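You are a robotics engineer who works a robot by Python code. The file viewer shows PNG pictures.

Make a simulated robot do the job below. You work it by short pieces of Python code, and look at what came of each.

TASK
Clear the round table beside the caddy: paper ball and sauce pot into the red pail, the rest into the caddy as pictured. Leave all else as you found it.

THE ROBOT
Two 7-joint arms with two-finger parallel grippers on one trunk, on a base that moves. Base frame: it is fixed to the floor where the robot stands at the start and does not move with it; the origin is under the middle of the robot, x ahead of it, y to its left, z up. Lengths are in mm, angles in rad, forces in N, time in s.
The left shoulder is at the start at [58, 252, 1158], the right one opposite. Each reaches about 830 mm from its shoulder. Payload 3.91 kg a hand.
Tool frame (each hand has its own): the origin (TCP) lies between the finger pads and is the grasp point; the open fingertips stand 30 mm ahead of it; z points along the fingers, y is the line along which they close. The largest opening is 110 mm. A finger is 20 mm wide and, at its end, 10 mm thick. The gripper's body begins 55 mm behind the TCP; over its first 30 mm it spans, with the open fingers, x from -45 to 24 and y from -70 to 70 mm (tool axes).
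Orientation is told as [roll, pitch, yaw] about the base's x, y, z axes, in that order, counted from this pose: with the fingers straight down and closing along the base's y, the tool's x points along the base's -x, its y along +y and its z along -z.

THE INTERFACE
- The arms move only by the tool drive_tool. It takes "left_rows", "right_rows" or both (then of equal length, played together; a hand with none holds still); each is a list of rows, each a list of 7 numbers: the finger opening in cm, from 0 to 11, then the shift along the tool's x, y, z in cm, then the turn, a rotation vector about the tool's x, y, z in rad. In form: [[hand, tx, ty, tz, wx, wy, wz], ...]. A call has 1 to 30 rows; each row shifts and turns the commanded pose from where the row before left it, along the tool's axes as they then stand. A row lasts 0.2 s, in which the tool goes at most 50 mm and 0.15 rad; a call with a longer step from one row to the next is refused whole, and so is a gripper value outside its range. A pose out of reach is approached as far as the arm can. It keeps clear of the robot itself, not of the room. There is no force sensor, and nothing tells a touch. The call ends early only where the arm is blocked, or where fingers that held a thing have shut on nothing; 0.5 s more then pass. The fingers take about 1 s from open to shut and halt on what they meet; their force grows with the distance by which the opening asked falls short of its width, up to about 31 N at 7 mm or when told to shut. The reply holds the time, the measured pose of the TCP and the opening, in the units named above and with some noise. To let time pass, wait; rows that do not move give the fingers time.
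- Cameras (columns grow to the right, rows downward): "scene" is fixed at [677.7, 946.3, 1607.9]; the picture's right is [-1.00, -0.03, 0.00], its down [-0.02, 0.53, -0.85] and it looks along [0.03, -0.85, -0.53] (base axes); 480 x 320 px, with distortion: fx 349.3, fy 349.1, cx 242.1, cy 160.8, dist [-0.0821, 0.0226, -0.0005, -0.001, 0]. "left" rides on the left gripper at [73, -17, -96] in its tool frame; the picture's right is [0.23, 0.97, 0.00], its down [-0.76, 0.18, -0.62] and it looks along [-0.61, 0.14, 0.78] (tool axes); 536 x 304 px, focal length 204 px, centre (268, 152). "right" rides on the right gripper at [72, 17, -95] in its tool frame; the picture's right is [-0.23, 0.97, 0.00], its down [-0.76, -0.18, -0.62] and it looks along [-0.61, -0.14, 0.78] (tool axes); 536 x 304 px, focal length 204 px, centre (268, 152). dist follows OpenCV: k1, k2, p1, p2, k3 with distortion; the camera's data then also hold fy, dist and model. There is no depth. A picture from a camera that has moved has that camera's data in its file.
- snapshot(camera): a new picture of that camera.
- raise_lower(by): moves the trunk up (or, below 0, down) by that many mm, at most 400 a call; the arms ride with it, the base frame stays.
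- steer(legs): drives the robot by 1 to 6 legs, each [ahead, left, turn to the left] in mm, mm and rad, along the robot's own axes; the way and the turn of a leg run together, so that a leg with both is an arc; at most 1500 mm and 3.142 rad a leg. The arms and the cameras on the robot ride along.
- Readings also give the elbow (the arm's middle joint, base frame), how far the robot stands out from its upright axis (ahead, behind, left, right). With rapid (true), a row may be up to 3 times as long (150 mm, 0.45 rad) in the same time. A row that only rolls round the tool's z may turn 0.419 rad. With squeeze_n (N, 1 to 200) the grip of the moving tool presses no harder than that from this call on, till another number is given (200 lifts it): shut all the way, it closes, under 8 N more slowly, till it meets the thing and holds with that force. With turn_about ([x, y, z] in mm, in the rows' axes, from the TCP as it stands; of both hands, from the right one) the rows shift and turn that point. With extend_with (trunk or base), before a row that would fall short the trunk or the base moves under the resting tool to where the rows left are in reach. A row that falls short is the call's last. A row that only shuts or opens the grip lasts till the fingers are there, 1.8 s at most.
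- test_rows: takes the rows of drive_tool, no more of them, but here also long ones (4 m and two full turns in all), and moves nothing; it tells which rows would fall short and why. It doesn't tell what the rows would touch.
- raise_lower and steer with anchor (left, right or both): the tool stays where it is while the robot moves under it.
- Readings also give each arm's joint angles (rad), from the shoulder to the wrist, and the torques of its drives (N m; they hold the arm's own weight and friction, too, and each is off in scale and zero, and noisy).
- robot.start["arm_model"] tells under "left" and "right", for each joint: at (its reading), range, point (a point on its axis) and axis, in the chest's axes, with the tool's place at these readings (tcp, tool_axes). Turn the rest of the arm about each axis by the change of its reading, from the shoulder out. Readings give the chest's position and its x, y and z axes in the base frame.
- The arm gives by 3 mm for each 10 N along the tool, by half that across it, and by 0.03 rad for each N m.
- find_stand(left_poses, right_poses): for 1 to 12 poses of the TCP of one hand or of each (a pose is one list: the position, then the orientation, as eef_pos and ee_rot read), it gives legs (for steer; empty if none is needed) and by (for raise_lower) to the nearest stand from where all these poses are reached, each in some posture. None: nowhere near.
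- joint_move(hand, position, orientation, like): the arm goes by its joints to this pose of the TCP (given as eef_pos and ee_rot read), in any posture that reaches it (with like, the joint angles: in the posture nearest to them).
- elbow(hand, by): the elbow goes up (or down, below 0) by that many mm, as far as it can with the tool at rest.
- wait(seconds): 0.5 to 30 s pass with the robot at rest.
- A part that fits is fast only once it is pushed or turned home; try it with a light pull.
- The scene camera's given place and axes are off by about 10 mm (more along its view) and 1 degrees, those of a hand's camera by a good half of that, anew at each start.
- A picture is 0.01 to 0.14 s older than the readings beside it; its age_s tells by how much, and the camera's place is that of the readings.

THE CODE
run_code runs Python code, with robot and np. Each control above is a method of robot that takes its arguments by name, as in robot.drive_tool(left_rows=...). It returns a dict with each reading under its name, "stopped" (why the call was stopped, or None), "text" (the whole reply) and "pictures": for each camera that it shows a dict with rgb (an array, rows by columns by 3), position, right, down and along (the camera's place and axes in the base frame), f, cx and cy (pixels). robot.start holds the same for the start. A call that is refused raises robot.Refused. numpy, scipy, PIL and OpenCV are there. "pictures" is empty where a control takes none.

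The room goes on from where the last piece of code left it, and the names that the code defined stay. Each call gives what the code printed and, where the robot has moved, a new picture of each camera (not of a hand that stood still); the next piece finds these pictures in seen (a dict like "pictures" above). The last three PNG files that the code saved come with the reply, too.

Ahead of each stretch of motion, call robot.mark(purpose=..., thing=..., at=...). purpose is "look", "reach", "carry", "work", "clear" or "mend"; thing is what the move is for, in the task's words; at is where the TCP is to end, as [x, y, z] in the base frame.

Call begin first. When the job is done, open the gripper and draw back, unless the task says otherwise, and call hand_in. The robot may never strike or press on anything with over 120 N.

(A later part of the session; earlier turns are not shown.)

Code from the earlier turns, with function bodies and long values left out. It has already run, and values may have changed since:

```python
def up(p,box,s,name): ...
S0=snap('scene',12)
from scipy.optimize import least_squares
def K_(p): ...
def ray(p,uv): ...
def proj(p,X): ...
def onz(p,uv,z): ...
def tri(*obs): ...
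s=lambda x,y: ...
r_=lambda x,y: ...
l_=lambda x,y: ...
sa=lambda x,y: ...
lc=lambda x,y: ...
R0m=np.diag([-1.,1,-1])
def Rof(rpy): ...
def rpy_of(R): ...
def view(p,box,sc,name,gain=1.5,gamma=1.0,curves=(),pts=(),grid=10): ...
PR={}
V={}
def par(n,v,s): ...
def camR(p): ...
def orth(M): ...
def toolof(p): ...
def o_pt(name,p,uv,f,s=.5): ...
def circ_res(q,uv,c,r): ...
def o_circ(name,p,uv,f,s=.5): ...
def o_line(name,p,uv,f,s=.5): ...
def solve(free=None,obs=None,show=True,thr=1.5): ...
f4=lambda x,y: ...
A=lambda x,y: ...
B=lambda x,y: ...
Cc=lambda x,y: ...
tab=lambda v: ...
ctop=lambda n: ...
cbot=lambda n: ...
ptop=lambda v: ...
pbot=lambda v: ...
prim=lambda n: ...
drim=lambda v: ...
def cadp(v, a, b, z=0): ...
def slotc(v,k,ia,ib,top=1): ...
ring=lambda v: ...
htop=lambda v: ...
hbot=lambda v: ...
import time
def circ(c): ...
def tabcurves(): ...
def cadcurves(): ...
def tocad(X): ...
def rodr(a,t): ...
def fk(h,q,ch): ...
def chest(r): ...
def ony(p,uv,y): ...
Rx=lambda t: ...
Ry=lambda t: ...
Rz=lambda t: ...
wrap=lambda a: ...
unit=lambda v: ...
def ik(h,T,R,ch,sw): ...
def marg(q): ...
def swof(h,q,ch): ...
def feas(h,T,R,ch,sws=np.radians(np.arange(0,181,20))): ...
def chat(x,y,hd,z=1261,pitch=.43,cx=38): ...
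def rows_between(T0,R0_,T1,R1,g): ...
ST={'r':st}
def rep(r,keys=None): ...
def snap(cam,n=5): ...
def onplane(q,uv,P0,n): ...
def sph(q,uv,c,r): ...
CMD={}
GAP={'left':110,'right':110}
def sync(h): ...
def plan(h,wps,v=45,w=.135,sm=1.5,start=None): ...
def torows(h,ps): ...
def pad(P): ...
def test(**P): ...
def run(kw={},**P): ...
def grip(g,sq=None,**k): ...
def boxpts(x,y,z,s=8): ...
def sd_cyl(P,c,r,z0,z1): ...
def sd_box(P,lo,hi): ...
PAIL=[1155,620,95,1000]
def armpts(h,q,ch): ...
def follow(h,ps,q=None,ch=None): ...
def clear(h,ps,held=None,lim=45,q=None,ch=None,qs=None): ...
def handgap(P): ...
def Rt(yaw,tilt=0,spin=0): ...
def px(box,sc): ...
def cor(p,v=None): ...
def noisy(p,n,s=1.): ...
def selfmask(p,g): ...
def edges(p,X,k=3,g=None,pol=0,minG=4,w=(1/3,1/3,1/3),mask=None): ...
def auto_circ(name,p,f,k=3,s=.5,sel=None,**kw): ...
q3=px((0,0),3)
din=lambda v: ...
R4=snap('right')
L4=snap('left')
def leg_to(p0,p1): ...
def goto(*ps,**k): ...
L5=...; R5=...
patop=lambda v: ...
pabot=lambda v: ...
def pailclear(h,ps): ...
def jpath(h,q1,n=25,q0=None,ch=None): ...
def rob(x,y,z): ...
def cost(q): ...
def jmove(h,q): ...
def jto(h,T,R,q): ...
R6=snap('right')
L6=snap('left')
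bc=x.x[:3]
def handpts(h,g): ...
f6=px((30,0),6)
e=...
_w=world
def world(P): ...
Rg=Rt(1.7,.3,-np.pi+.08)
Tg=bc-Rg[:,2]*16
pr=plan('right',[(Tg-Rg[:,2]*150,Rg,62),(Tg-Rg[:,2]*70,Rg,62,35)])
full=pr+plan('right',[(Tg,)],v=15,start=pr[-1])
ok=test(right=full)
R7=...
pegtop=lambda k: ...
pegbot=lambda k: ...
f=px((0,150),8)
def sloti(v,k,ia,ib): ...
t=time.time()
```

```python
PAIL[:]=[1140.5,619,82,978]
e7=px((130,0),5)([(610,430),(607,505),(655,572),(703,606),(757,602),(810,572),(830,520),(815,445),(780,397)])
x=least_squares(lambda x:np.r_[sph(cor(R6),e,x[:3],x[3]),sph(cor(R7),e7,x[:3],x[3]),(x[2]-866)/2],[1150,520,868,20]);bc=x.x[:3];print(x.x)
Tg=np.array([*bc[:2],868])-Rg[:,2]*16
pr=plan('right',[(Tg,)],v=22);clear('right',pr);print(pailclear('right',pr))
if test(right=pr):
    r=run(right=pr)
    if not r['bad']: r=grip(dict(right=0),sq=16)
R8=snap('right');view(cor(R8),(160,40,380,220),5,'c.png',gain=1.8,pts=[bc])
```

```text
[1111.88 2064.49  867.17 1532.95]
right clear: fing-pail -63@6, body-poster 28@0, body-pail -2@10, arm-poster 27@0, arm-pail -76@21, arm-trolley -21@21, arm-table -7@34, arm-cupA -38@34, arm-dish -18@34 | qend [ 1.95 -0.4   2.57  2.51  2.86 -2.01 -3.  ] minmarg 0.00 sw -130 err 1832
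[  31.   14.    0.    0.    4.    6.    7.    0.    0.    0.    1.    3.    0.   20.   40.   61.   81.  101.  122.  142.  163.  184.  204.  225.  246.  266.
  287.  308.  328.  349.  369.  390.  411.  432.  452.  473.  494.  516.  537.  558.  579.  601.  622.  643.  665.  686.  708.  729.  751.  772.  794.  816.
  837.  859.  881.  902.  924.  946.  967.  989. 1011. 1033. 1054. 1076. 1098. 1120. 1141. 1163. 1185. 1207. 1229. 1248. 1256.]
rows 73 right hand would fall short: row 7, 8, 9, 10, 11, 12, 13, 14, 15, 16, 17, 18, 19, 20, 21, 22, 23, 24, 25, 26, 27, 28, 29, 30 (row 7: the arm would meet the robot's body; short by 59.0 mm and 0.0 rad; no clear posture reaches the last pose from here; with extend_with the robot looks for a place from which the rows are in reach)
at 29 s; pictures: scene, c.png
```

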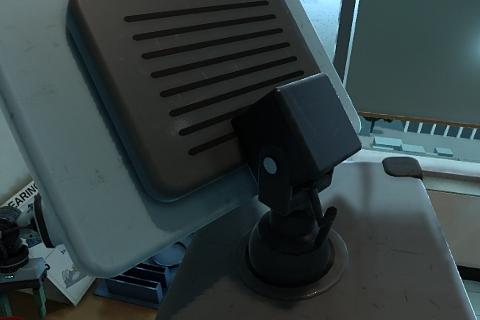

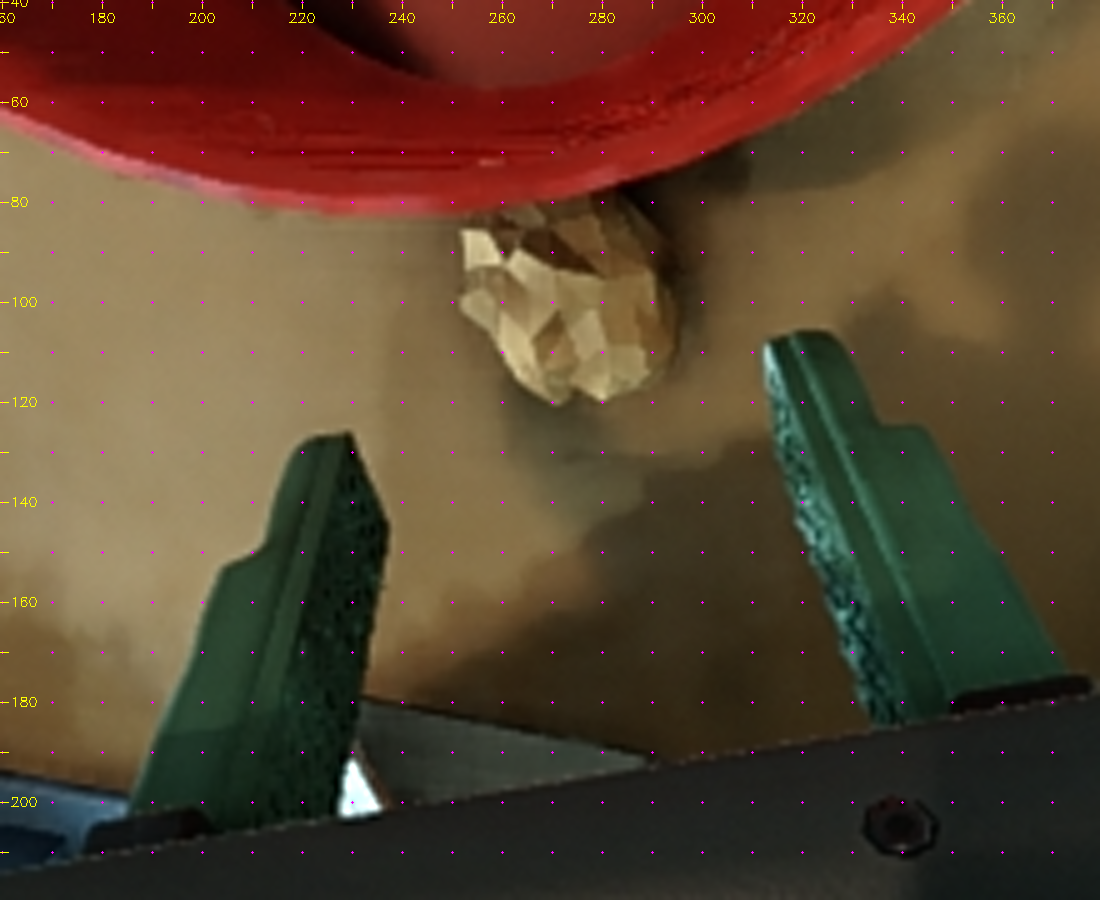

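```python
e6=px((0,0),4)([(945,520),(952,486),(972,478),(1005,481),(955,548),(972,572),(1000,574)])
x=least_squares(lambda x:np.r_[sph(cor(R6),e6,x[:3],x[3]),sph(cor(R7),e7,x[:3],x[3]),(x[2]-866)/2],[1150,520,868,20]);bc=x.x[:3];print(x.x)
assert np.linalg.norm(bc-[1152.5,518.7,868])<6
Tg=np.array([*bc[:2],868])-Rg[:,2]*16
pr=plan('right',[(Tg,)],v=22);clear('right',pr);pc=pailclear('right',pr);print(pc);assert pc.min()>8
if test(right=pr):
    r=run(right=pr)
    if not r['bad']: r=grip(dict(right=0),sq=16)
R8=snap('right');view(cor(R8),(160,40,380,220),5,'c.png',gain=1.8,pts=[bc])
```

```text
[1152.96  518.76  866.82   21.92]
right clear: fing-pail 8@4, body-poster 21@0, body-pail 7@4, arm-poster 11@4, fing-trolley 2@4 | qend [ 1.26  0.21 -1.23  0.79 -1.75  1.37 -1.5 ] minmarg 0.53 sw 68 err 0
[37. 34. 28. 20. 14.]
rows 5 every row is in reach
t 30.1 stopped None
left [1135.7, 800.9, 1171.0] [0.0, -0.001, -0.496] gap 42.8 q [ 1.94  0.56 -1.59  1.54 -1.38  1.67 -2.45] elb [ 996. 1075. 1323.] sw 93
right [1151.3, 513.9, 883.9] [0.025, 0.3, -1.36] gap 61.8 q [ 1.26  0.22 -1.24  0.81 -1.74  1.37 -1.49] elb [ 864.  383. 1122.] sw 68
base [623.6, 736.5, -0.208] chest [610.5, 738.7, 1260.2] [0.9694, -0.2006, -0.1413] travel [-510.0, 5.0] out [635.0, 280.0, 472.0, 375.0]
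{"right joints allow a turn about the tool's z of": [4.538, -1.396]}
t 32.2 stopped None
left [1135.7, 800.9, 1170.8] [-0.002, -0.001, -0.496] gap 42.8 q [ 1.94  0.56 -1.59  1.54 -1.38  1.67 -2.45] elb [ 996. 1075. 1323.] sw 93
right [1151.3, 513.8, 883.9] [0.025, 0.301, -1.359] gap 34.2 q [ 1.26  0.22 -1.23  0.81 -1.74  1.37 -1.49] elb [ 864.  383. 1122.] sw 68
base [623.6, 736.5, -0.208] chest [610.5, 738.7, 1260.2] [0.9694, -0.2006, -0.1414] travel [-510.0, 5.0] out [635.0, 280.0, 472.0, 375.0]
{"right joints allow a turn about the tool's z of": [4.538, -1.396]}
at 32 s; pictures: scene, right, c.png
```

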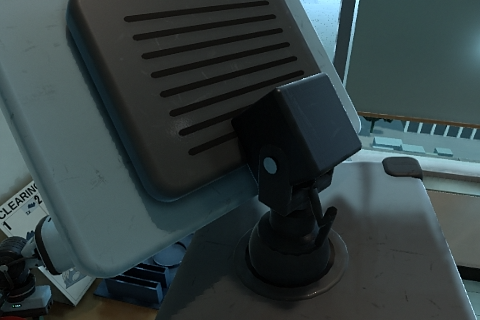

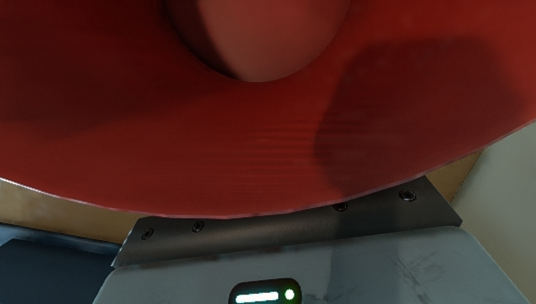

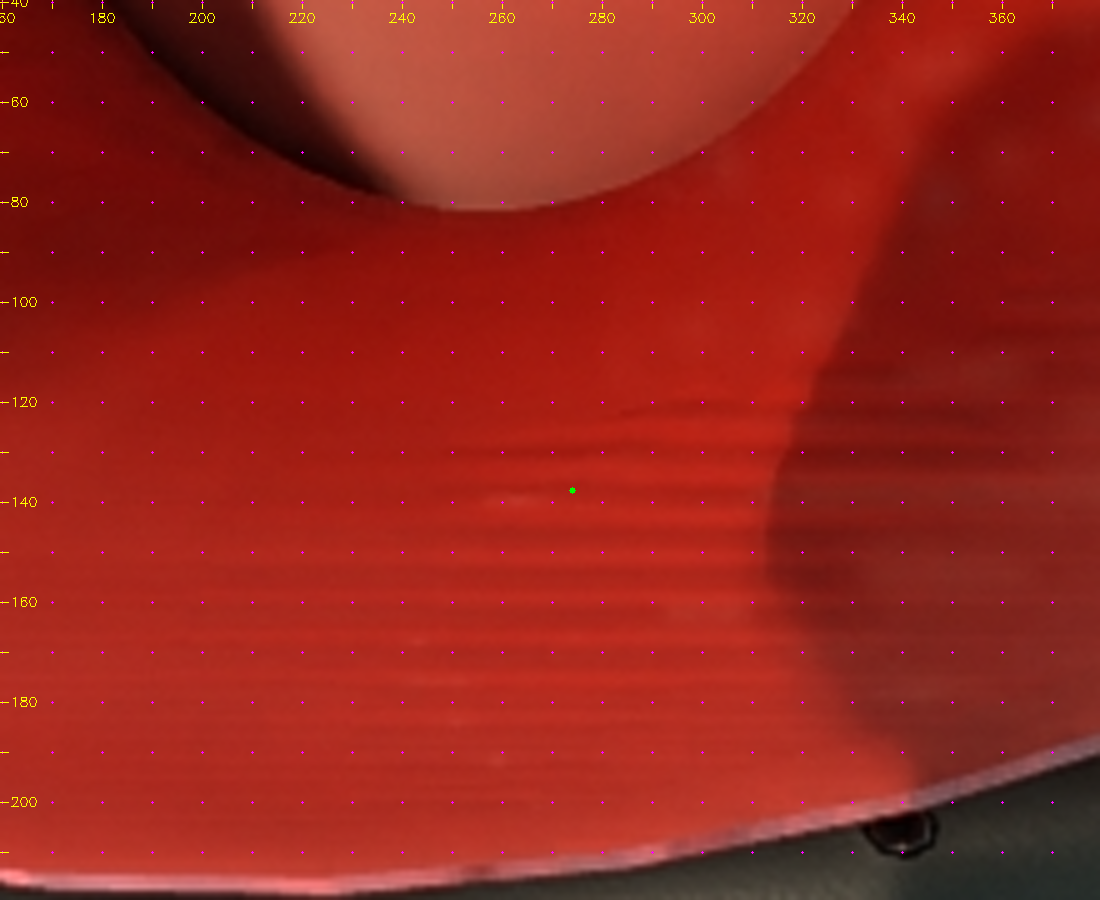

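```python
def pailclear(h,ps,held=None):
    o=[]
    for T,R,g in ps:
        P=np.concatenate(handpts(h,max(g,50))+(() if held is None else(held,)))@R.T+T;rr=np.linalg.norm(P[:,:2]-PAIL[:2],axis=1);a=np.array([61,851.]);b=np.array([79,977.]);X=np.c_[rr,P[:,2]]
        t=np.clip((X-a)@(b-a)/((b-a)@(b-a)),0,1);o.append(np.linalg.norm(X-a-t[:,None]*(b-a),axis=1).min())
    return np.round(o)
bp_=np.random.default_rng(0).normal(size=(200,3));bp_=bp_/np.linalg.norm(bp_,axis=1,keepdims=True)*23+[0,0,17]
Rd=Rt(1.45,.27,-np.pi);Bd=np.array([1140.5,619,900])+33*np.array([np.cos(1.45),np.sin(1.45),0]);Td=Bd-17*Rd[:,2]
robot.mark(purpose='carry',thing='paper ball',at=Td.tolist())
pr=plan('right',[(Tg-Rg[:,2]*60,None,None,25),([1148,503,1045],None),([Td[0],Td[1]-25,1045],Rd),(Td+[0,-3,35],Rd,None,35),(Td,Rd,None,20)])
clear('right',pr,bp_);pc=pailclear('right',pr,bp_);print(pc);handgap(dict(left=[(*CMD['left'],43)],right=pr));assert pc.min()>=6
if test(right=pr): r=run(right=pr)
```

```text
right clear: fing-trolley 10@0, fing-pail -64@13, body-poster 21@1, body-pail -25@13, arm-poster 11@0, held-trolley 3@0, held-pail -64@13 | qend [ 1.29  0.08 -1.3   1.   -1.86  1.34 -0.81] minmarg 0.39 sw 67 err 0
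[16. 19. 22. 18. 18. 29. 33. 49. 42. 29. 20. 13. 10.  9.]
hands apart [217. 213. 210. 196. 172. 145. 106.  71.  70.  69.  74.  88. 101. 106.]
rows 14 every row is in reach
t 35.6 stopped None
left [1135.7, 800.9, 1170.9] [-0.002, -0.001, -0.496] gap 42.8 q [ 1.94  0.56 -1.59  1.55 -1.38  1.68 -2.45] elb [ 996. 1075. 1323.] sw 93
right [1143.4, 647.1, 916.5] [0.003, 0.268, -1.695] gap 31.1 q [ 1.29  0.09 -1.29  1.01 -1.86  1.34 -0.8 ] elb [ 881.  427. 1127.] sw 67
base [623.6, 736.5, -0.208] chest [610.8, 738.6, 1260.0] [0.9692, -0.2005, -0.1427] travel [-510.0, 5.0] out [587.0, 280.0, 472.0, 329.0]
{"right joints allow a turn about the tool's z of": [4.014, -2.094]}
at 36 s; pictures: scene, right
```

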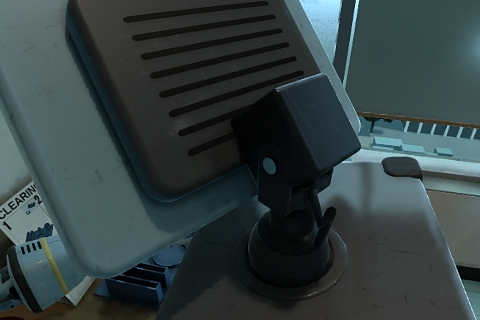

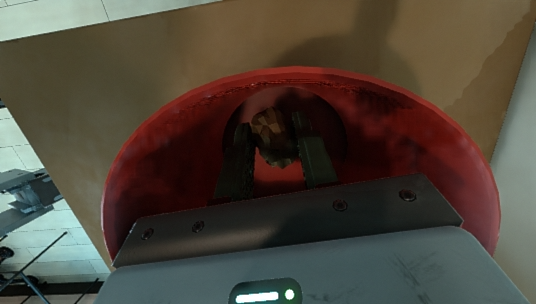

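```python
def chat(x,y,hd): return np.array([x,y,1260.])+Rz(hd)@[-13.3,0,0],Rz(hd)@Ry(.142)
def feas(h,T,R,ch,sws=np.radians([30,50,70,90,110]),sgn=1):
    sg=1 if h=='left' else -1
    d=np.linalg.norm(ch[1].T@(np.array(T)-190*R[:,2]-ch[0])-[20,252*sg,0])
    return f'd={d:.0f} '+' '.join(f"{np.degrees(s):.0f}:{marg(Q[0]):.2f}(q2 {Q[0][1]:.1f} q6 {Q[0][5]:.1f})" for s in sws for Q in[[q for q in ik(h,T,R,ch,s) if q[1]<1.57 and q[5]*sgn>0]] if Q)
TC=V['tab'][:2].copy();ZT=1068.1;CA=V['cad'][3];SL=.31
def plate_grasp(c,phi,depth=21,sl=SL):
    u=np.array([np.cos(phi),np.sin(phi),0]);R=Rz(phi-np.pi/2)@Rx(-(np.pi/2-sl))@R0m
    return np.array([*c,ZT+9.7])+65*u+R[:,2]*(depth-30),R
for stand in[(520,290,-.7),(500,270,-.8),(540,300,-.6),(470,270,-.7)]:
    c=chat(*stand);print(stand,'b',tocad([*stand[:2],0])[1].round(),'table',np.linalg.norm(stand[:2]-TC).round()-300)
    for phi in(1.0,1.15):
        pe=TC+268*np.array([np.cos(phi),np.sin(phi)]);print(' Lgrasp',pe.round(),feas('left',*plate_grasp(pe,phi),c))
    for k in(0,1): print(' Lslot',feas('left',cadp(V,V['slot'][k],109,140),Rz(CA)@Rx(SL)@R0m,c))
    print(' Lpeg1',feas('left',cadp(V,168,179,90),Rt(CA),c));print(' LcupA',feas('left',[486,-67,1150],Rt(-1.2),c))
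    for n,T in dict(p2=[577,-480,1101],p1=[652,-300,1101],pend=[650,-120,1101],dish=[428,-152,1106],ring=[825,235,892],cupA=[486,-67,1150],cupB=[420,-422,1150],bot=[737,-403,1240],hold=[948,110,1025],peg0=[835,134,940]).items(): print(' R',n,feas('right',T,Rt(-1.3),c))
```

```text
(520, 290, -0.7) b -287.0 table 277.0
 Lgrasp [679. -62.] d=370 30:0.41(q2 0.2 q6 1.0) 50:0.41(q2 0.4 q6 0.7) 70:0.41(q2 0.5 q6 0.5) 90:0.19(q2 0.5 q6 0.2) 110:0.35(q2 0.4 q6 0.3)
 Lgrasp [644. -43.] d=318 30:0.22(q2 0.3 q6 1.0) 50:0.22(q2 0.4 q6 0.8) 70:0.02(q2 0.5 q6 0.7) 110:0.04(q2 0.3 q6 0.7)
 Lslot d=321 90:0.22(q2 1.1 q6 1.8) 110:0.23(q2 1.0 q6 1.5)
 Lslot d=301 90:0.16(q2 1.2 q6 1.8) 110:0.16(q2 1.1 q6 1.5)
 Lpeg1 d=408 50:0.06(q2 0.7 q6 1.9) 70:0.32(q2 0.8 q6 1.7) 90:0.56(q2 0.9 q6 1.4) 110:0.45(q2 0.8 q6 1.1)
 LcupA d=587 
 R p2 d=613 30:0.02(q2 0.7 q6 2.0) 50:0.12(q2 0.8 q6 1.9) 70:0.25(q2 0.9 q6 1.8) 90:0.37(q2 0.9 q6 1.6) 110:0.34(q2 0.9 q6 1.5)
 R p1 d=489 70:0.13(q2 0.9 q6 1.9) 90:0.39(q2 1.0 q6 1.6) 110:0.38(q2 0.9 q6 1.4)
 R pend d=359 70:0.08(q2 0.9 q6 1.9) 90:0.37(q2 0.9 q6 1.6) 110:0.37(q2 0.9 q6 1.3)
 R dish d=257 70:0.00(q2 1.3 q6 1.9)
 R ring d=514 30:0.11(q2 -0.3 q6 1.9) 50:0.19(q2 -0.2 q6 1.7) 70:0.19(q2 -0.2 q6 1.6) 90:0.15(q2 -0.3 q6 1.3) 110:0.06(q2 -0.3 q6 1.1)
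 R cupA d=218 
 R cupB d=525 70:0.08(q2 1.4 q6 1.9) 90:0.32(q2 1.4 q6 1.7)
 R bot d=645 
 R hold d=587 30:0.00(q2 -0.4 q6 2.0) 50:0.10(q2 -0.3 q6 1.8) 70:0.15(q2 -0.2 q6 1.7) 90:0.17(q2 -0.2 q6 1.5) 110:0.14(q2 -0.3 q6 1.3)
 R peg0 d=491 50:0.15(q2 -0.0 q6 1.9) 70:0.37(q2 0.0 q6 1.6) 90:0.39(q2 -0.0 q6 1.4) 110:0.32(q2 -0.1 q6 1.1)
(500, 270, -0.8) b -302.0 table 258.0
 Lgrasp [679. -62.] d=338 30:0.29(q2 0.3 q6 1.0) 50:0.29(q2 0.6 q6 0.8) 70:0.29(q2 0.7 q6 0.5) 90:0.13(q2 0.7 q6 0.3) 110:0.29(q2 0.6 q6 0.3)
 Lgrasp [644. -43.] d=285 30:0.10(q2 0.4 q6 1.0) 50:0.10(q2 0.5 q6 0.8) 110:0.08(q2 0.5 q6 0.7)
 Lslot d=300 90:0.15(q2 1.3 q6 1.8) 110:0.15(q2 1.2 q6 1.5)
 Lslot d=286 90:0.10(q2 1.4 q6 1.8)
 Lpeg1 d=388 50:0.05(q2 0.8 q6 2.0) 70:0.31(q2 1.0 q6 1.7) 90:0.48(q2 1.1 q6 1.4) 110:0.38(q2 1.1 q6 1.1)
 LcupA d=552 
 R p2 d=624 30:0.08(q2 0.5 q6 1.9) 50:0.16(q2 0.6 q6 1.8) 70:0.27(q2 0.7 q6 1.7) 90:0.36(q2 0.7 q6 1.6) 110:0.33(q2 0.6 q6 1.5)
 R p1 d=511 70:0.14(q2 0.7 q6 1.9) 90:0.39(q2 0.8 q6 1.6) 110:0.51(q2 0.7 q6 1.4)
 R pend d=389 70:0.09(q2 0.7 q6 1.9) 90:0.39(q2 0.7 q6 1.6) 110:0.48(q2 0.7 q6 1.3)
 R dish d=266 70:0.03(q2 1.3 q6 1.9) 90:0.03(q2 1.5 q6 1.6)
 R ring d=550 50:0.01(q2 -0.4 q6 1.7) 70:0.01(q2 -0.4 q6 1.5)
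 R cupA d=240 
 R cupB d=527 70:0.09(q2 1.2 q6 1.9) 90:0.32(q2 1.2 q6 1.7) 110:0.02(q2 1.1 q6 1.5)
 R bot d=666 
 R hold d=626 
 R peg0 d=529 30:0.04(q2 -0.3 q6 2.0) 50:0.18(q2 -0.2 q6 1.8) 70:0.22(q2 -0.2 q6 1.6) 90:0.20(q2 -0.2 q6 1.4) 110:0.14(q2 -0.3 q6 1.2)
(540, 300, -0.6) b -269.0 table 287.0
 Lgrasp [679. -62.] d=393 30:0.50(q2 0.1 q6 1.0) 50:0.50(q2 0.3 q6 0.7) 70:0.50(q2 0.4 q6 0.5) 90:0.27(q2 0.3 q6 0.2) 110:0.38(q2 0.3 q6 0.2)
 Lgrasp [644. -43.] d=341 30:0.30(q2 0.2 q6 1.0) 50:0.25(q2 0.3 q6 0.8) 70:0.06(q2 0.3 q6 0.7) 110:0.01(q2 0.2 q6 0.6)
 Lslot d=337 90:0.23(q2 0.9 q6 1.8) 110:0.29(q2 0.8 q6 1.5)
 Lslot d=315 90:0.21(q2 1.1 q6 1.8) 110:0.21(q2 1.0 q6 1.5)
 Lpeg1 d=424 50:0.08(q2 0.5 q6 1.9) 70:0.32(q2 0.7 q6 1.7) 90:0.60(q2 0.7 q6 1.4) 110:0.49(q2 0.7 q6 1.1)
 LcupA d=611 
 R p2 d=595 50:0.07(q2 1.0 q6 1.9) 70:0.22(q2 1.1 q6 1.8) 90:0.39(q2 1.1 q6 1.6) 110:0.31(q2 1.1 q6 1.5)
 R p1 d=463 70:0.12(q2 1.1 q6 1.9) 90:0.39(q2 1.2 q6 1.6) 110:0.14(q2 1.1 q6 1.3)
 R pend d=325 70:0.07(q2 1.1 q6 1.9) 90:0.24(q2 1.2 q6 1.6) 110:0.23(q2 1.0 q6 1.3)
 R dish d=245 
 R ring d=480 30:0.05(q2 -0.1 q6 2.0) 50:0.22(q2 -0.1 q6 1.8) 70:0.34(q2 -0.1 q6 1.6) 90:0.29(q2 -0.1 q6 1.3) 110:0.19(q2 -0.2 q6 1.1)
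 R cupA d=195 
 R cupB d=517 70:0.08(q2 1.5 q6 1.9)
 R bot d=619 70:0.04(q2 0.7 q6 2.0) 90:0.17(q2 0.7 q6 1.8) 110:0.30(q2 0.7 q6 1.7)
 R hold d=547 50:0.09(q2 -0.1 q6 1.9) 70:0.28(q2 -0.0 q6 1.7) 90:0.38(q2 -0.0 q6 1.5) 110:0.34(q2 -0.1 q6 1.3)
 R peg0 d=453 50:0.11(q2 0.1 q6 1.9) 70:0.34(q2 0.2 q6 1.7) 90:0.55(q2 0.2 q6 1.4) 110:0.47(q2 0.1 q6 1.1)
(470, 270, -0.7) b -331.0 table 261.0
 Lgrasp [679. -62.] d=374 30:0.42(q2 0.3 q6 1.1) 50:0.42(q2 0.5 q6 0.8) 70:0.42(q2 0.6 q6 0.5) 90:0.42(q2 0.7 q6 0.2) 110:0.42(q2 0.6 q6 0.2)
 Lgrasp [644. -43.] d=314 30:0.20(q2 0.3 q6 1.0) 50:0.20(q2 0.5 q6 0.8) 70:0.20(q2 0.6 q6 0.6) 110:0.14(q2 0.5 q6 0.5)
 Lslot d=348 90:0.22(q2 1.2 q6 1.8) 110:0.31(q2 1.1 q6 1.5)
 Lslot d=335 90:0.23(q2 1.3 q6 1.8) 110:0.14(q2 1.2 q6 1.5)
 Lpeg1 d=435 50:0.08(q2 0.7 q6 1.9) 70:0.33(q2 0.9 q6 1.7) 90:0.60(q2 1.0 q6 1.4) 110:0.46(q2 0.9 q6 1.1)
 LcupA d=553 
 R p2 d=614 30:0.03(q2 0.6 q6 2.0) 50:0.12(q2 0.7 q6 1.9) 70:0.25(q2 0.8 q6 1.8) 90:0.39(q2 0.8 q6 1.6) 110:0.42(q2 0.8 q6 1.5)
 R p1 d=505 70:0.14(q2 0.8 q6 1.9) 90:0.39(q2 0.9 q6 1.6) 110:0.48(q2 0.8 q6 1.4)
 R pend d=390 70:0.09(q2 0.7 q6 1.9) 90:0.39(q2 0.8 q6 1.6) 110:0.49(q2 0.7 q6 1.3)
 R dish d=256 
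 R ring d=565 50:0.02(q2 -0.4 q6 1.7) 70:0.03(q2 -0.4 q6 1.5)
 R cupA d=238 
 R cupB d=513 70:0.08(q2 1.3 q6 1.9) 90:0.32(q2 1.3 q6 1.7)
 R bot d=661 
 R hold d=638 
 R peg0 d=541 30:0.07(q2 -0.3 q6 1.9) 50:0.21(q2 -0.2 q6 1.8) 70:0.25(q2 -0.2 q6 1.6) 90:0.24(q2 -0.2 q6 1.4) 110:0.18(q2 -0.2 q6 1.2)
at 36 s; pictures: none, as the robot has not moved
```

```python
SB=[505,285,-.72]
def tonow(stand,T,R):
    b=ST['r']['robot x, y, heading'];M=Rz(b[2]-stand[2]);return np.array([b[0],b[1],0])+M@(np.array(T)-[stand[0],stand[1],0]),M@R
Tc,Rc=tonow(SB,[650,-290,1195],Rt(-1.65))
robot.mark(purpose='clear',thing='paper ball',at=Tc.tolist())
op=[(*CMD['right'],50)]
pr=op+plan('right',[(Td+[0,-4,40],None,None,25),(Td+[0,-22,125],None),(Tc,Rc,60)],start=op[-1])
Rq=Rt(.5);Tq=np.array([1140.5,619,908])+11*Rq[:,0]
pl=plan('left',[(Tq+[0,0,150],Rq)]);pl=[(*CMD['left'],0)]*(len(pr)-len(pl))+pl
clear('right',pr);pc=pailclear('right',pr);print(pc,pailclear('left',[(Tq,Rq,56)]));handgap(dict(left=pl,right=pr));assert pc.min()>=6
if test(right=pr,left=pl): 
    r=run(right=pr[:1]);r=run(right=pr[1:],left=pl[1:])
    L8=snap('left');view(cor(L8),(100,0,440,220),4,'b.png',gain=2.2,curves=[circ(patop(V)),circ(pabot(V)),circ([*Tq[:2],853,18])])
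```

```text
right clear: fing-trolley 36@0, fing-pail -52@0, body-pail -25@0 | qend [ 1.72  0.87 -1.18  1.53 -1.59  1.96 -1.55] minmarg 0.05 sw 73 err 0
[  9.  10.  15.  23.  37.  57.  59.  78. 101. 130. 164. 201. 239. 274. 288.] [8.]
hands apart [113. 107.  93.  82.  75.  61.  72.  86. 100. 111. 124. 132. 144. 163. 172.]
rows 15 every row is in reach
t 36.2 stopped None
left [1135.7, 800.9, 1170.8] [-0.002, -0.001, -0.496] gap 42.8 q [ 1.94  0.56 -1.59  1.55 -1.38  1.68 -2.45] elb [ 996. 1075. 1323.] sw 93
right [1143.6, 647.2, 917.0] [0.003, 0.268, -1.695] gap 50.2 q [ 1.29  0.09 -1.29  1.01 -1.86  1.34 -0.8 ] elb [ 881.  427. 1127.] sw 67
base [623.6, 736.5, -0.208] chest [610.8, 738.6, 1260.0] [0.9692, -0.2005, -0.1427] travel [-510.0, 5.0] out [588.0, 280.0, 472.0, 329.0]
{"right joints allow a turn about the tool's z of": [4.014, -2.094]}
t 39.9 stopped None
left [1132.5, 615.0, 1058.6] [-0.002, 0.001, 0.505] gap 42.8 q [ 1.77  0.03 -1.7   1.06 -1.47  1.49 -1.4 ] elb [1004.  898. 1270.] sw 98
right [1031.0, 306.3, 1195.4] [0.0, -0.002, -1.139] gap 60.2 q [ 1.88  0.9  -1.43  1.52 -1.48  1.85 -1.56] elb [ 754.  208. 1299.] sw 82
base [623.7, 736.5, -0.208] chest [610.5, 738.9, 1260.2] [0.9695, -0.2006, -0.1411] travel [-510.0, 5.0] out [578.0, 280.0, 311.0, 564.0]
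{"left joints allow a turn about the tool's z of": [1.571, -4.363], "right joints allow a turn about the tool's z of": [4.538, -1.396]}
at 40 s; pictures: scene, right, left, b.png
```

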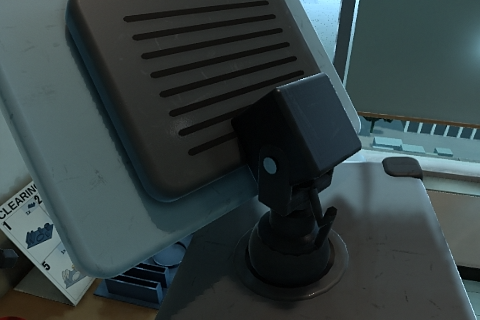

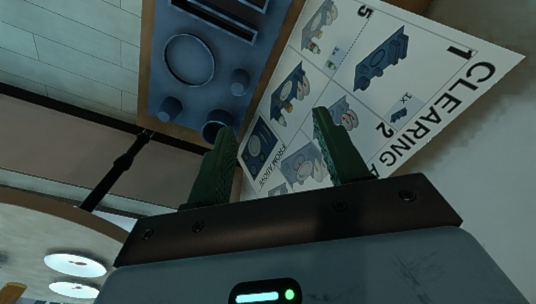

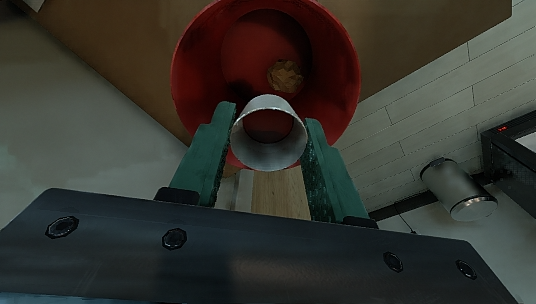

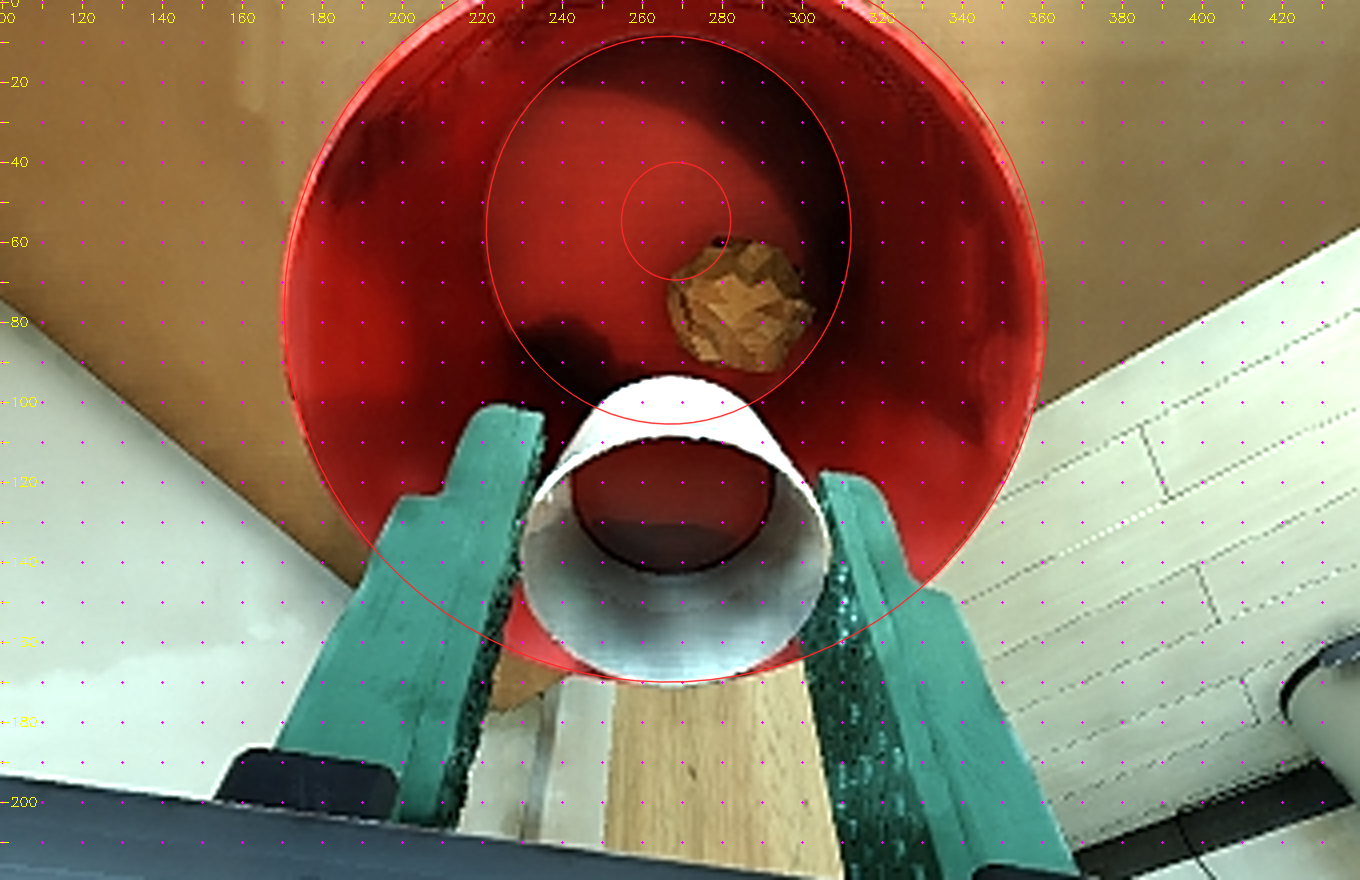

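```python
print(onz(cor(L8),px((100,0),4)((740,305)),871)-[1140.5,619,0])
R9=snap('right');R9['g']=60
Rq=Rt(1.1);Tq=np.array([1140,618.5,909])+13*Rq[:,0]
robot.mark(purpose='carry',thing='sauce pot',at=Tq.tolist())
pl=plan('left',[(Tq+[0,0,40],Rq),(Tq,Rq,None,20)]);pc=pailclear('left',pl);print(pc);clear('left',pl);assert pc.min()>=6
if test(left=pl):
    r=run(left=pl)
    if not r['bad']:
        robot.mark(purpose='clear',thing='sauce pot',at=Tq.tolist());r=grip(dict(left=54))
# dry run of the plate work at the next stand
chB=chat(*SB);PHI=1.05;PE=TC+267*np.array([np.cos(PHI),np.sin(PHI)]);Tg,Rg=plate_grasp(PE,PHI);print(PE,Tg,Rg)
uo=np.array([np.cos(PHI),np.sin(PHI),0])
for sw in(30,45,60,75,90): print(sw,ik('left',Tg+uo*55,Rg,chB,np.radians(sw)),ik('left',Tg,Rg,chB,np.radians(sw)))
for sw in(80,95,110): print(sw,ik('left',cadp(V,V['slot'][1],109,140),Rz(CA)@Rx(SL)@R0m,chB,np.radians(sw)))
```

```text
[ -8.05  24.37 871.  ]
[57. 43. 37. 33. 29. 15.  8.  7.]
left clear: fing-pail -64@6, body-pail -27@7, fing-trolley 30@7 | qend [ 1.52 -0.08 -1.81  0.84 -1.56  1.28 -0.9 ] minmarg 0.32 sw 98 err 0
rows 8 every row is in reach
t 42.0 stopped None
left [1136.3, 609.2, 908.5] [0.003, -0.001, 1.104] gap 42.8 q [ 1.52 -0.08 -1.8   0.82 -1.57  1.28 -0.9 ] elb [ 985.  863. 1187.] sw 97
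right [1031.2, 306.2, 1195.6] [0.0, -0.002, -1.139] gap 60.2 q [ 1.88  0.9  -1.43  1.52 -1.48  1.85 -1.56] elb [ 754.  208. 1299.] sw 82
base [623.6, 736.5, -0.208] chest [610.4, 738.8, 1260.2] [0.9695, -0.2006, -0.141] travel [-510.0, 5.0] out [589.0, 280.0, 311.0, 564.0]
{"left joints allow a turn about the tool's z of": [2.094, -3.84]}
t 42.5 stopped None
left [1134.8, 608.5, 908.9] [0.003, -0.001, 1.104] gap 54.0 q [ 1.52 -0.08 -1.8   0.83 -1.57  1.28 -0.9 ] elb [ 985.  861. 1183.] sw 97
right [1031.3, 306.1, 1195.4] [0.0, -0.002, -1.139] gap 60.2 q [ 1.88  0.9  -1.43  1.52 -1.48  1.85 -1.56] elb [ 754.  208. 1299.] sw 82
base [623.6, 736.5, -0.208] chest [610.5, 738.7, 1260.2] [0.9695, -0.2006, -0.1411] travel [-510.0, 5.0] out [588.0, 280.0, 311.0, 564.0]
{"left joints allow a turn about the tool's z of": [2.094, -3.84]}
[667.08 -55.55] [ 703.69    8.26 1080.55] [[-0.87  0.15 -0.47]
 [ 0.5   0.26 -0.83]
 [ 0.   -0.95 -0.31]]
30 [array([ 0.46,  0.37, -0.63,  2.3 ,  1.06, -1.05,  1.23]), array([ 0.46,  0.37, -0.63,  2.3 , -2.08,  1.05, -1.92])] [array([ 0.58,  0.28, -0.77,  2.19,  0.94, -1.  ,  1.31]), array([ 0.58,  0.28, -0.77,  2.19, -2.2 ,  1.  , -1.83])]
45 [array([ 0.63,  0.54, -0.83,  2.3 ,  1.07, -0.84,  1.37]), array([ 0.63,  0.54, -0.83,  2.3 , -2.07,  0.84, -1.77])] [array([ 0.76,  0.42, -0.97,  2.19,  0.94, -0.8 ,  1.49]), array([ 0.76,  0.42, -0.97,  2.19, -2.2 ,  0.8 , -1.65])]
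60 [array([ 0.86,  0.68, -1.08,  2.3 ,  1.02, -0.62,  1.56]), array([ 0.86,  0.68, -1.08,  2.3 , -2.12,  0.62, -1.58])] [array([ 0.98,  0.52, -1.21,  2.19,  0.87, -0.62,  1.72]), array([ 0.98,  0.52, -1.21,  2.19, -2.27,  0.62, -1.42])]
75 [array([ 1.15,  0.75, -1.4 ,  2.3 ,  0.85, -0.42,  1.85]), array([ 1.15,  0.75, -1.4 ,  2.3 , -2.29,  0.42, -1.29])] [array([ 1.24,  0.57, -1.48,  2.19,  0.68, -0.45,  2.06]), array([ 1.24,  0.57, -1.48,  2.19, -2.46,  0.45, -1.08])]
90 [array([ 1.47,  0.75, -1.74,  2.3 ,  0.38, -0.27,  2.44]), array([ 1.47,  0.75, -1.74,  2.3 , -2.76,  0.27, -0.7 ])] [array([ 1.5 ,  0.56, -1.76,  2.19,  0.25, -0.33,  2.63])]
80 [array([ 0.79,  1.22, -0.86,  2.34,  1.23, -1.95,  1.5 ]), array([ 0.79,  1.22, -0.86,  2.34, -1.91,  1.95, -1.65])]
95 [array([ 1.52,  1.29, -1.67,  2.34,  1.33, -1.71,  1.57]), array([ 1.52,  1.29, -1.67,  2.34, -1.81,  1.71, -1.57])]
110 [array([ 2.16,  1.18, -2.41,  2.34,  1.42, -1.47,  1.62]), array([ 2.16,  1.18, -2.41,  2.34, -1.73,  1.47, -1.52]), array([-0.98,  1.96,  0.74,  2.34,  1.42, -1.47,  1.62]), array([-0.98,  1.96,  0.74,  2.34, -1.73,  1.47, -1.52])]
at 43 s; pictures: scene, left
```

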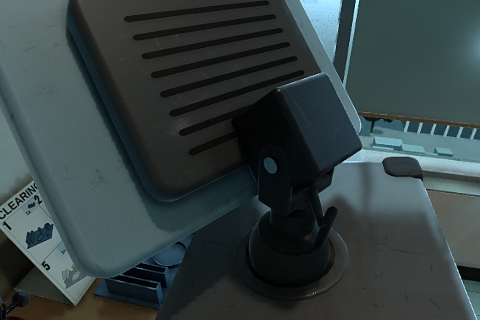

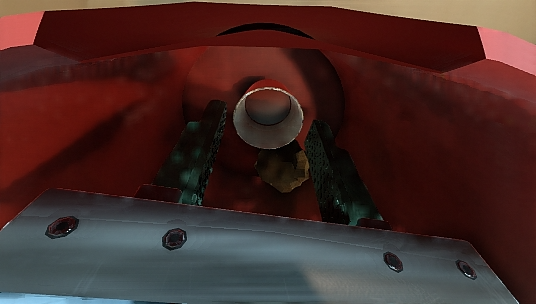

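```python
M_=lambda T,R,*a:(*tonow(SB,T,R),*a)
Rs_=Rz(CA)@Rx(SL)@R0m
Tw=Tg+uo*60+[0,0,25]
pl=plan('left',[(Tq+[0,0,40],None,None,25),(Tq+[0,0,125],None),M_(Tw,Rg,36)])
Ts1=cadp(V,V['slot'][1],109,140)
rest=plan('left',[M_(Tg,Rg),M_(Tg+uo*60+[0,0,50],Rg),M_(Ts1+[0,0,85],Rs_),M_(Ts1,Rs_)],start=pl[-1])
test(left=pl);clear('left',pl);print(pailclear('left',pl));handgap(dict(left=pl+rest,right=[(*CMD['right'],60)]))
test(left=pl[1::2]+rest[::2])
pr=plan('right',[M_([645,-305,1101],Rt(-1.65)),M_([661,-123,1101],Rt(-1.65)),M_([661,-140,1150],Rt(-1.65)),M_([572,-485,1150],Rt(-1.8,.1)),M_([572,-485,1101],Rt(-1.8,.1))]);test(right=pr)
```

```text
rows 18 every row is in reach
left clear: fing-trolley 38@0, fing-pail -55@0, body-pail -19@0 | qend [ 1.45  0.78 -1.64  2.33 -2.5   0.32 -0.91] minmarg 0.18 sw 87 err 0
[  8.  19.  30.  35.  39.  35.  34.  36.  41.  49.  60.  71.  84.  98. 112. 127. 142. 144.]
hands apart [223. 210. 194. 180. 180. 177. 178. 186. 200. 219. 240. 256. 264. 275. 280. 280. 280. 280. 273. 258. 256. 268. 292. 322. 352. 380. 403. 425. 448. 470. 487.
 505. 510. 517. 524. 531. 535.]
rows 19 every row is in reach
rows 18 every row is in reach
at 43 s; pictures: scene
```

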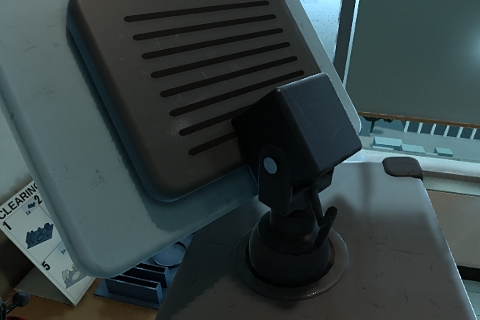

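```python
robot.mark(purpose='clear',thing='sauce pot',at=pl[-1][0].tolist())
r=run(left=pl);assert not r['bad']
BODY=np.r_[boxpts((-280,150),(-200,200),(0,1200),40)]
def sweep(goal,held={},n=14,lim=60):
    b=np.array(ST['r']['robot x, y, heading']);lg=leg_to(b,goal);M={}
    for s in np.linspace(0,1,n):
        t=lg[2]*s;d=Rz(b[2]+t/2)@[lg[0]*s,lg[1]*s,0]*np.sinc(t/2/np.pi);f=lambda P:(P-[b[0],b[1],0])@Rz(t).T+[b[0],b[1],0]+d
        items=[('torso',BODY@Rz(b[2]).T+[b[0],b[1],0],0)]
        for h in('left','right'):
            T,R=CMD[h];items+=[(h,np.concatenate(handpts(h,ST['r'][h+'_finger_gap']))@R.T+T,0),(h+'arm',armpts(h,ST['r'][h+'_joint angles'],chest(ST['r'])),62)]
            if h in held: items.append((h+'held',held[h]@R.T+T,0))
        for nm,P,rad in items:
            for k,dd in world(f(P)).items():
                if dd.min()-rad<M.get((nm,k),(lim,))[0]: M[(nm,k)]=(dd.min()-rad,s)
    print('sweep:',', '.join(f'{a}-{k} {d:.0f}@{s:.2f}' for (a,k),(d,s) in M.items()));return min([lim]+[d for d,s in M.values()])
if sweep(SB)>20:
    robot.mark(purpose='reach',thing='first plate',at=[645,-305,1101])
    r=goto(SB)
    R10=snap('right');L10=snap('left');S10=snap('scene');R10['g']=60;L10['g']=36
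    view(cor(R10),(0,0,536,240),3,'c.png',gain=1.2,curves=tabcurves());view(cor(L10),(0,0,536,240),3,'b.png',gain=1.4,curves=tabcurves())
```

```text
t 46.6 stopped None
left [933.0, 653.6, 1106.9] [-1.262, -0.002, -0.006] gap 36.0 q [ 1.45  0.78 -1.63  2.33 -2.49  0.32 -0.92] elb [ 970. 1142. 1186.] sw 87
right [1031.3, 306.0, 1195.4] [0.0, -0.002, -1.139] gap 60.2 q [ 1.88  0.9  -1.43  1.52 -1.48  1.85 -1.56] elb [ 754.  208. 1299.] sw 82
base [623.6, 736.4, -0.208] chest [610.5, 738.6, 1260.2] [0.9694, -0.2006, -0.1412] travel [-510.0, 5.0] out [546.0, 280.0, 529.0, 564.0]
{"left joints allow a turn about the tool's z of": [2.443, -5.061]}
sweep: torso-trolley 32@0.69, torso-table 26@1.00, right-bot 43@1.00
[[  97.01 -461.78   -0.51]]
t 51.2 stopped None
left [739.7, 65.7, 1106.0] [-1.264, -0.001, -0.519] gap 36.0 q [ 1.45  0.78 -1.63  2.33 -2.49  0.32 -0.92] elb [1009.  474. 1188.] sw 87
right [654.1, -284.6, 1196.0] [-0.002, -0.003, -1.65] gap 60.2 q [ 1.88  0.9  -1.43  1.52 -1.48  1.85 -1.56] elb [ 364. -236. 1301.] sw 82
base [513.2, 290.6, -0.717] chest [499.9, 300.1, 1257.7] [0.7478, -0.6488, -0.1409] travel [-510.0, 5.0] out [546.0, 280.0, 530.0, 563.0]
at 51 s; pictures: scene, right, left, c.png, b.png
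```

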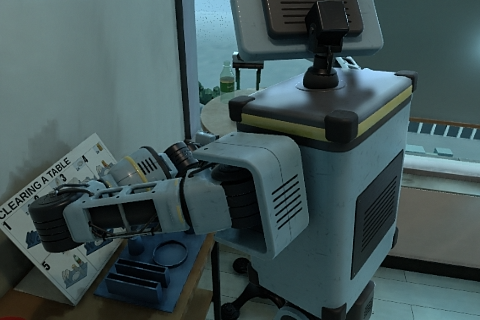

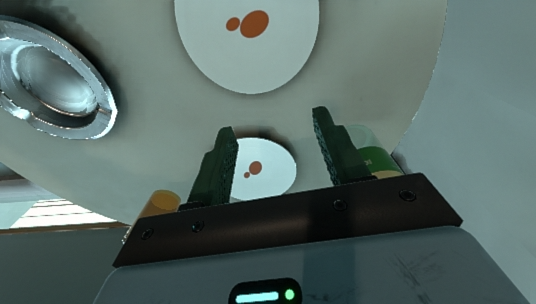

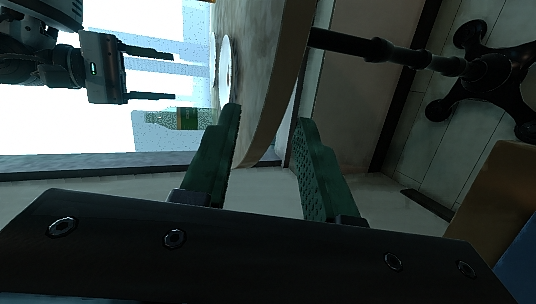

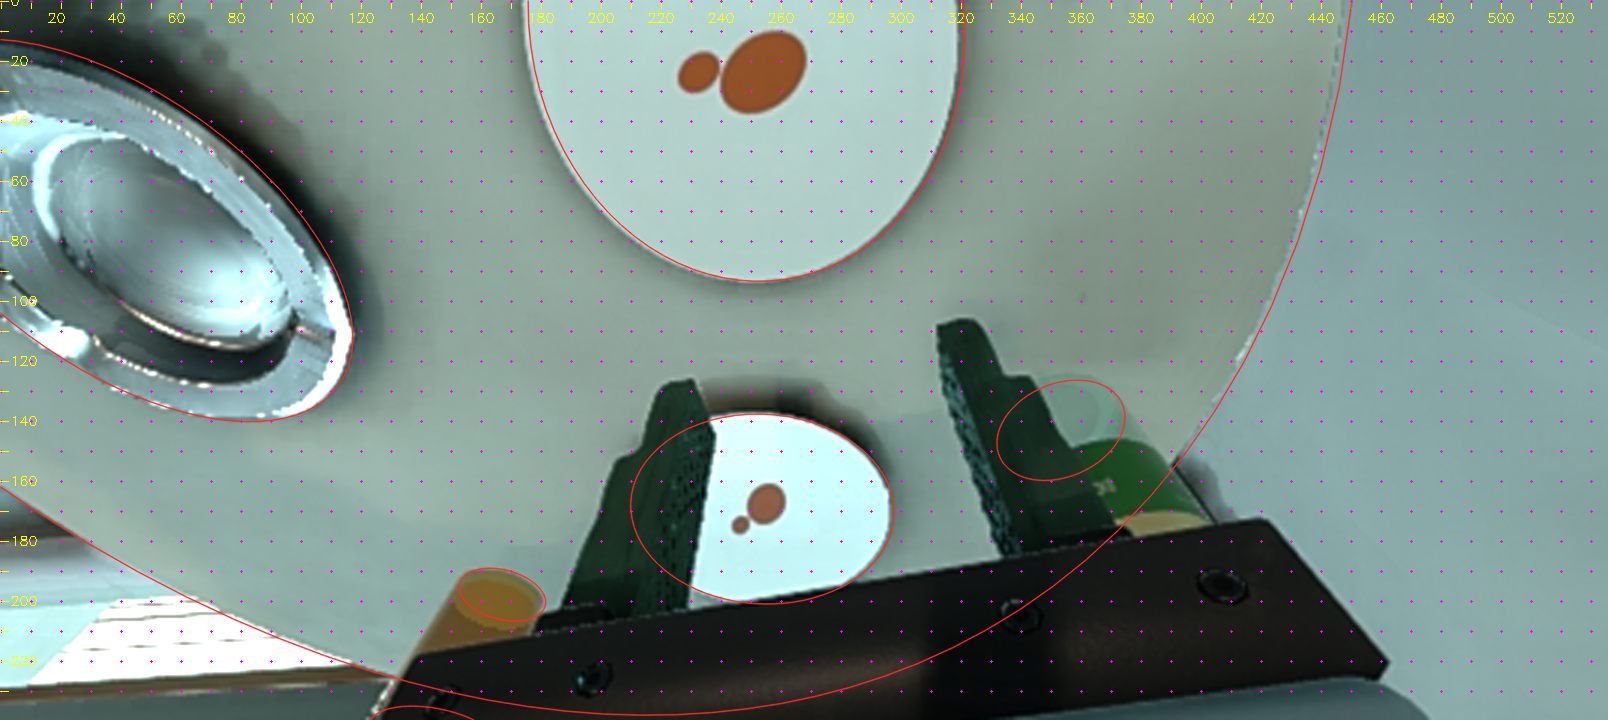

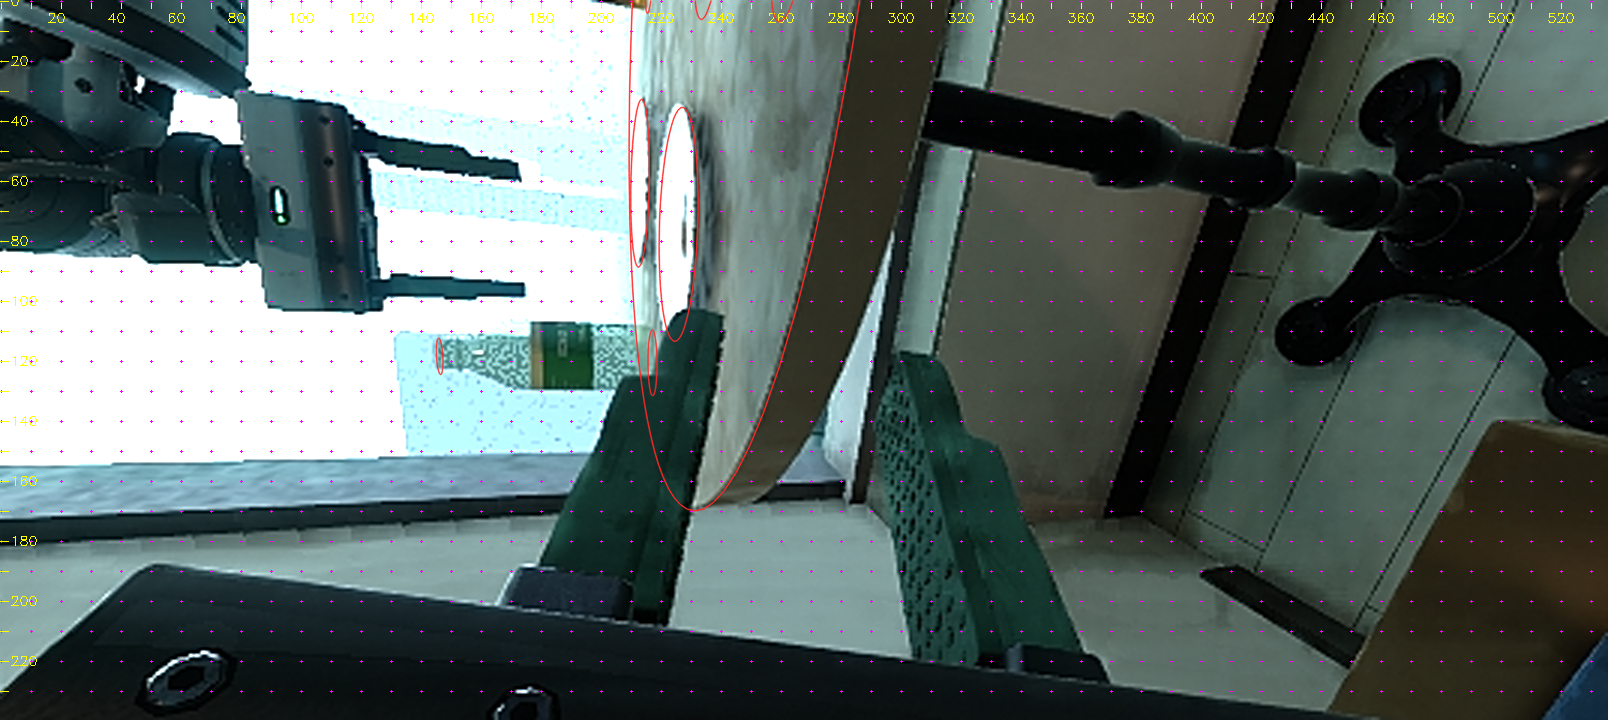

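```python
noisy(R10,'R10');noisy(L10,'L10');noisy(R9,'R9')
for n in('pl1','pl2'): auto_circ(n+'R10',R10,prim(n),4,pol=-1,minG=8)
auto_circ('pl1L10',L10,prim('pl1'),2,pol=-1,minG=8,s=.8);auto_circ('tabL10',L10,tab,3,sel=slice(4,24),pol=-1,minG=8)
o_circ('botR10',R10,q3([(1040,381),(1075,374),(1105,385),(1118,410)]),lambda v:[*v['bot'],v['tab'][2],v['botd'][0]],1.2)
par('lab',[55,100],20)
o_circ('labR10',R10,q3([(1080,445),(1120,437),(1155,446),(1170,465)]),lambda v:[*v['bot'],v['tab'][2]+v['lab'][0],v['botd'][0]],.7)
o_circ('labS',S0,[A(250,400),A(320,424),A(392,402)],lambda v:[*v['bot'],v['tab'][2]+v['lab'][0],v['botd'][0]],.5)
o_pt('labL10',L10,q3((592,356)),lambda v:[*v['bot'],v['tab'][2]+v['lab'][0]],.7)
solve(show=['left','right','tab','pl1','pl2','pld','bot','botd','lab','n_R10','n_L10'])
for h,p in(('left',L10),('right',R10)): print(h,CMD[h][0],ST['r'][h+'_eef_pos'],CMD[h][0]+p['R0']@V[p['n']][:3],rpy_of(CMD[h][1]))
for h,z in(('left',1106.),('right',1195.7)):
    T=(CMD[h][0]+ST['r'][h+'_eef_pos'])/2;T[2]=z;CMD[h]=(T,CMD[h][1])
def pushplan(c,end,z=1101.6,tilt=0):
    d=unit([*(end-c),0]);R=Rt(np.arctan2(-d[1],-d[0]));a=np.array([*c,z])-77*d;b=np.array([*end,z])-67.8*d;return a,b,R,d
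a,b,Rpu,d=pushplan(V['pl1'],PE)
p1=plan('right',[(a+[0,0,35],Rpu),(a,Rpu,None,20)]);p2=plan('right',[(a+15*d,None,None,12),(b-20*d,None,None,26),(b,None,None,12)],start=p1[-1])
clear('right',p1);clear('right',p2);handgap(dict(left=[(*CMD['left'],36)],right=p2));test(right=p1+p2)
```

```text
left [0.2269, -0.8129, 12.6253, 0.0038, -0.0024, 0.012] +- [0.25, 0.545, 0.779, 0.002, 0.001, 0.001]
right [-4.257, -0.9239, -13.814, 0.0013, 0.0015, 0.01] +- [0.262, 0.555, 0.834, 0.002, 0.001, 0.001]
tab [533.8, -286.8, 1068.7, 298.5] +- [0.7, 0.6, 0.8, 0.5]
pl1 [651.6, -223.8] +- [0.6, 0.5]
pl2 [588.6, -402.9] +- [0.6, 0.6]
bot [736.6, -399.5] +- [1.0, 1.6]
pld [65.0, 11.2] +- [0.1, 0.4]
botd [29.2, 166.8, 14.2] +- [0.9, 1.7, 2.8]
n_R10 [0.8, 0.5, -0.6, -0.0, 0.0, 0.0] +- [0.7, 0.6, 0.8, 0.0, 0.0, 0.0]
n_L10 [0.6, 0.4, 0.3, -0.0, 0.0, 0.0] +- [0.8, 0.8, 1.0, 0.0, 0.0, 0.0]
lab [48.6, 100.0] +- [1.2, 20.0]
{'dishL': 1.6, 'ceL': 1.7, 'dinR3': 1.8, 'dinR2': 2.2, 'holdR5b': 1.6}
left [ 737.89   65.04 1105.65] [739.7, 65.7, 1106.0] [ 738.26   65.09 1105.02] [-1.26  0.   -0.52]
right [ 653.74 -284.64 1193.94] [654.1, -284.6, 1196.0] [ 654.52 -284.93 1194.71] [-0.   -0.   -1.65]
right clear: body-bot 30@4, fing-pl1 6@3, fing-table 3@4, fing-pl2 30@4 | qend [ 1.72  0.96 -1.47  1.57 -1.57  1.68 -1.59] minmarg 0.18 sw 86 err 0
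right clear: fing-table 3@0, fing-pl1 -3@1, fing-pl2 34@0, body-bot 33@0 | qend [ 1.7   0.87 -1.44  2.06 -1.52  1.68 -1.  ] minmarg 0.32 sw 86 err 0
hands apart [244. 231. 211. 188. 167. 146. 126. 112. 103. 100.]
rows 15 every row is in reach
at 51 s; pictures: scene
```

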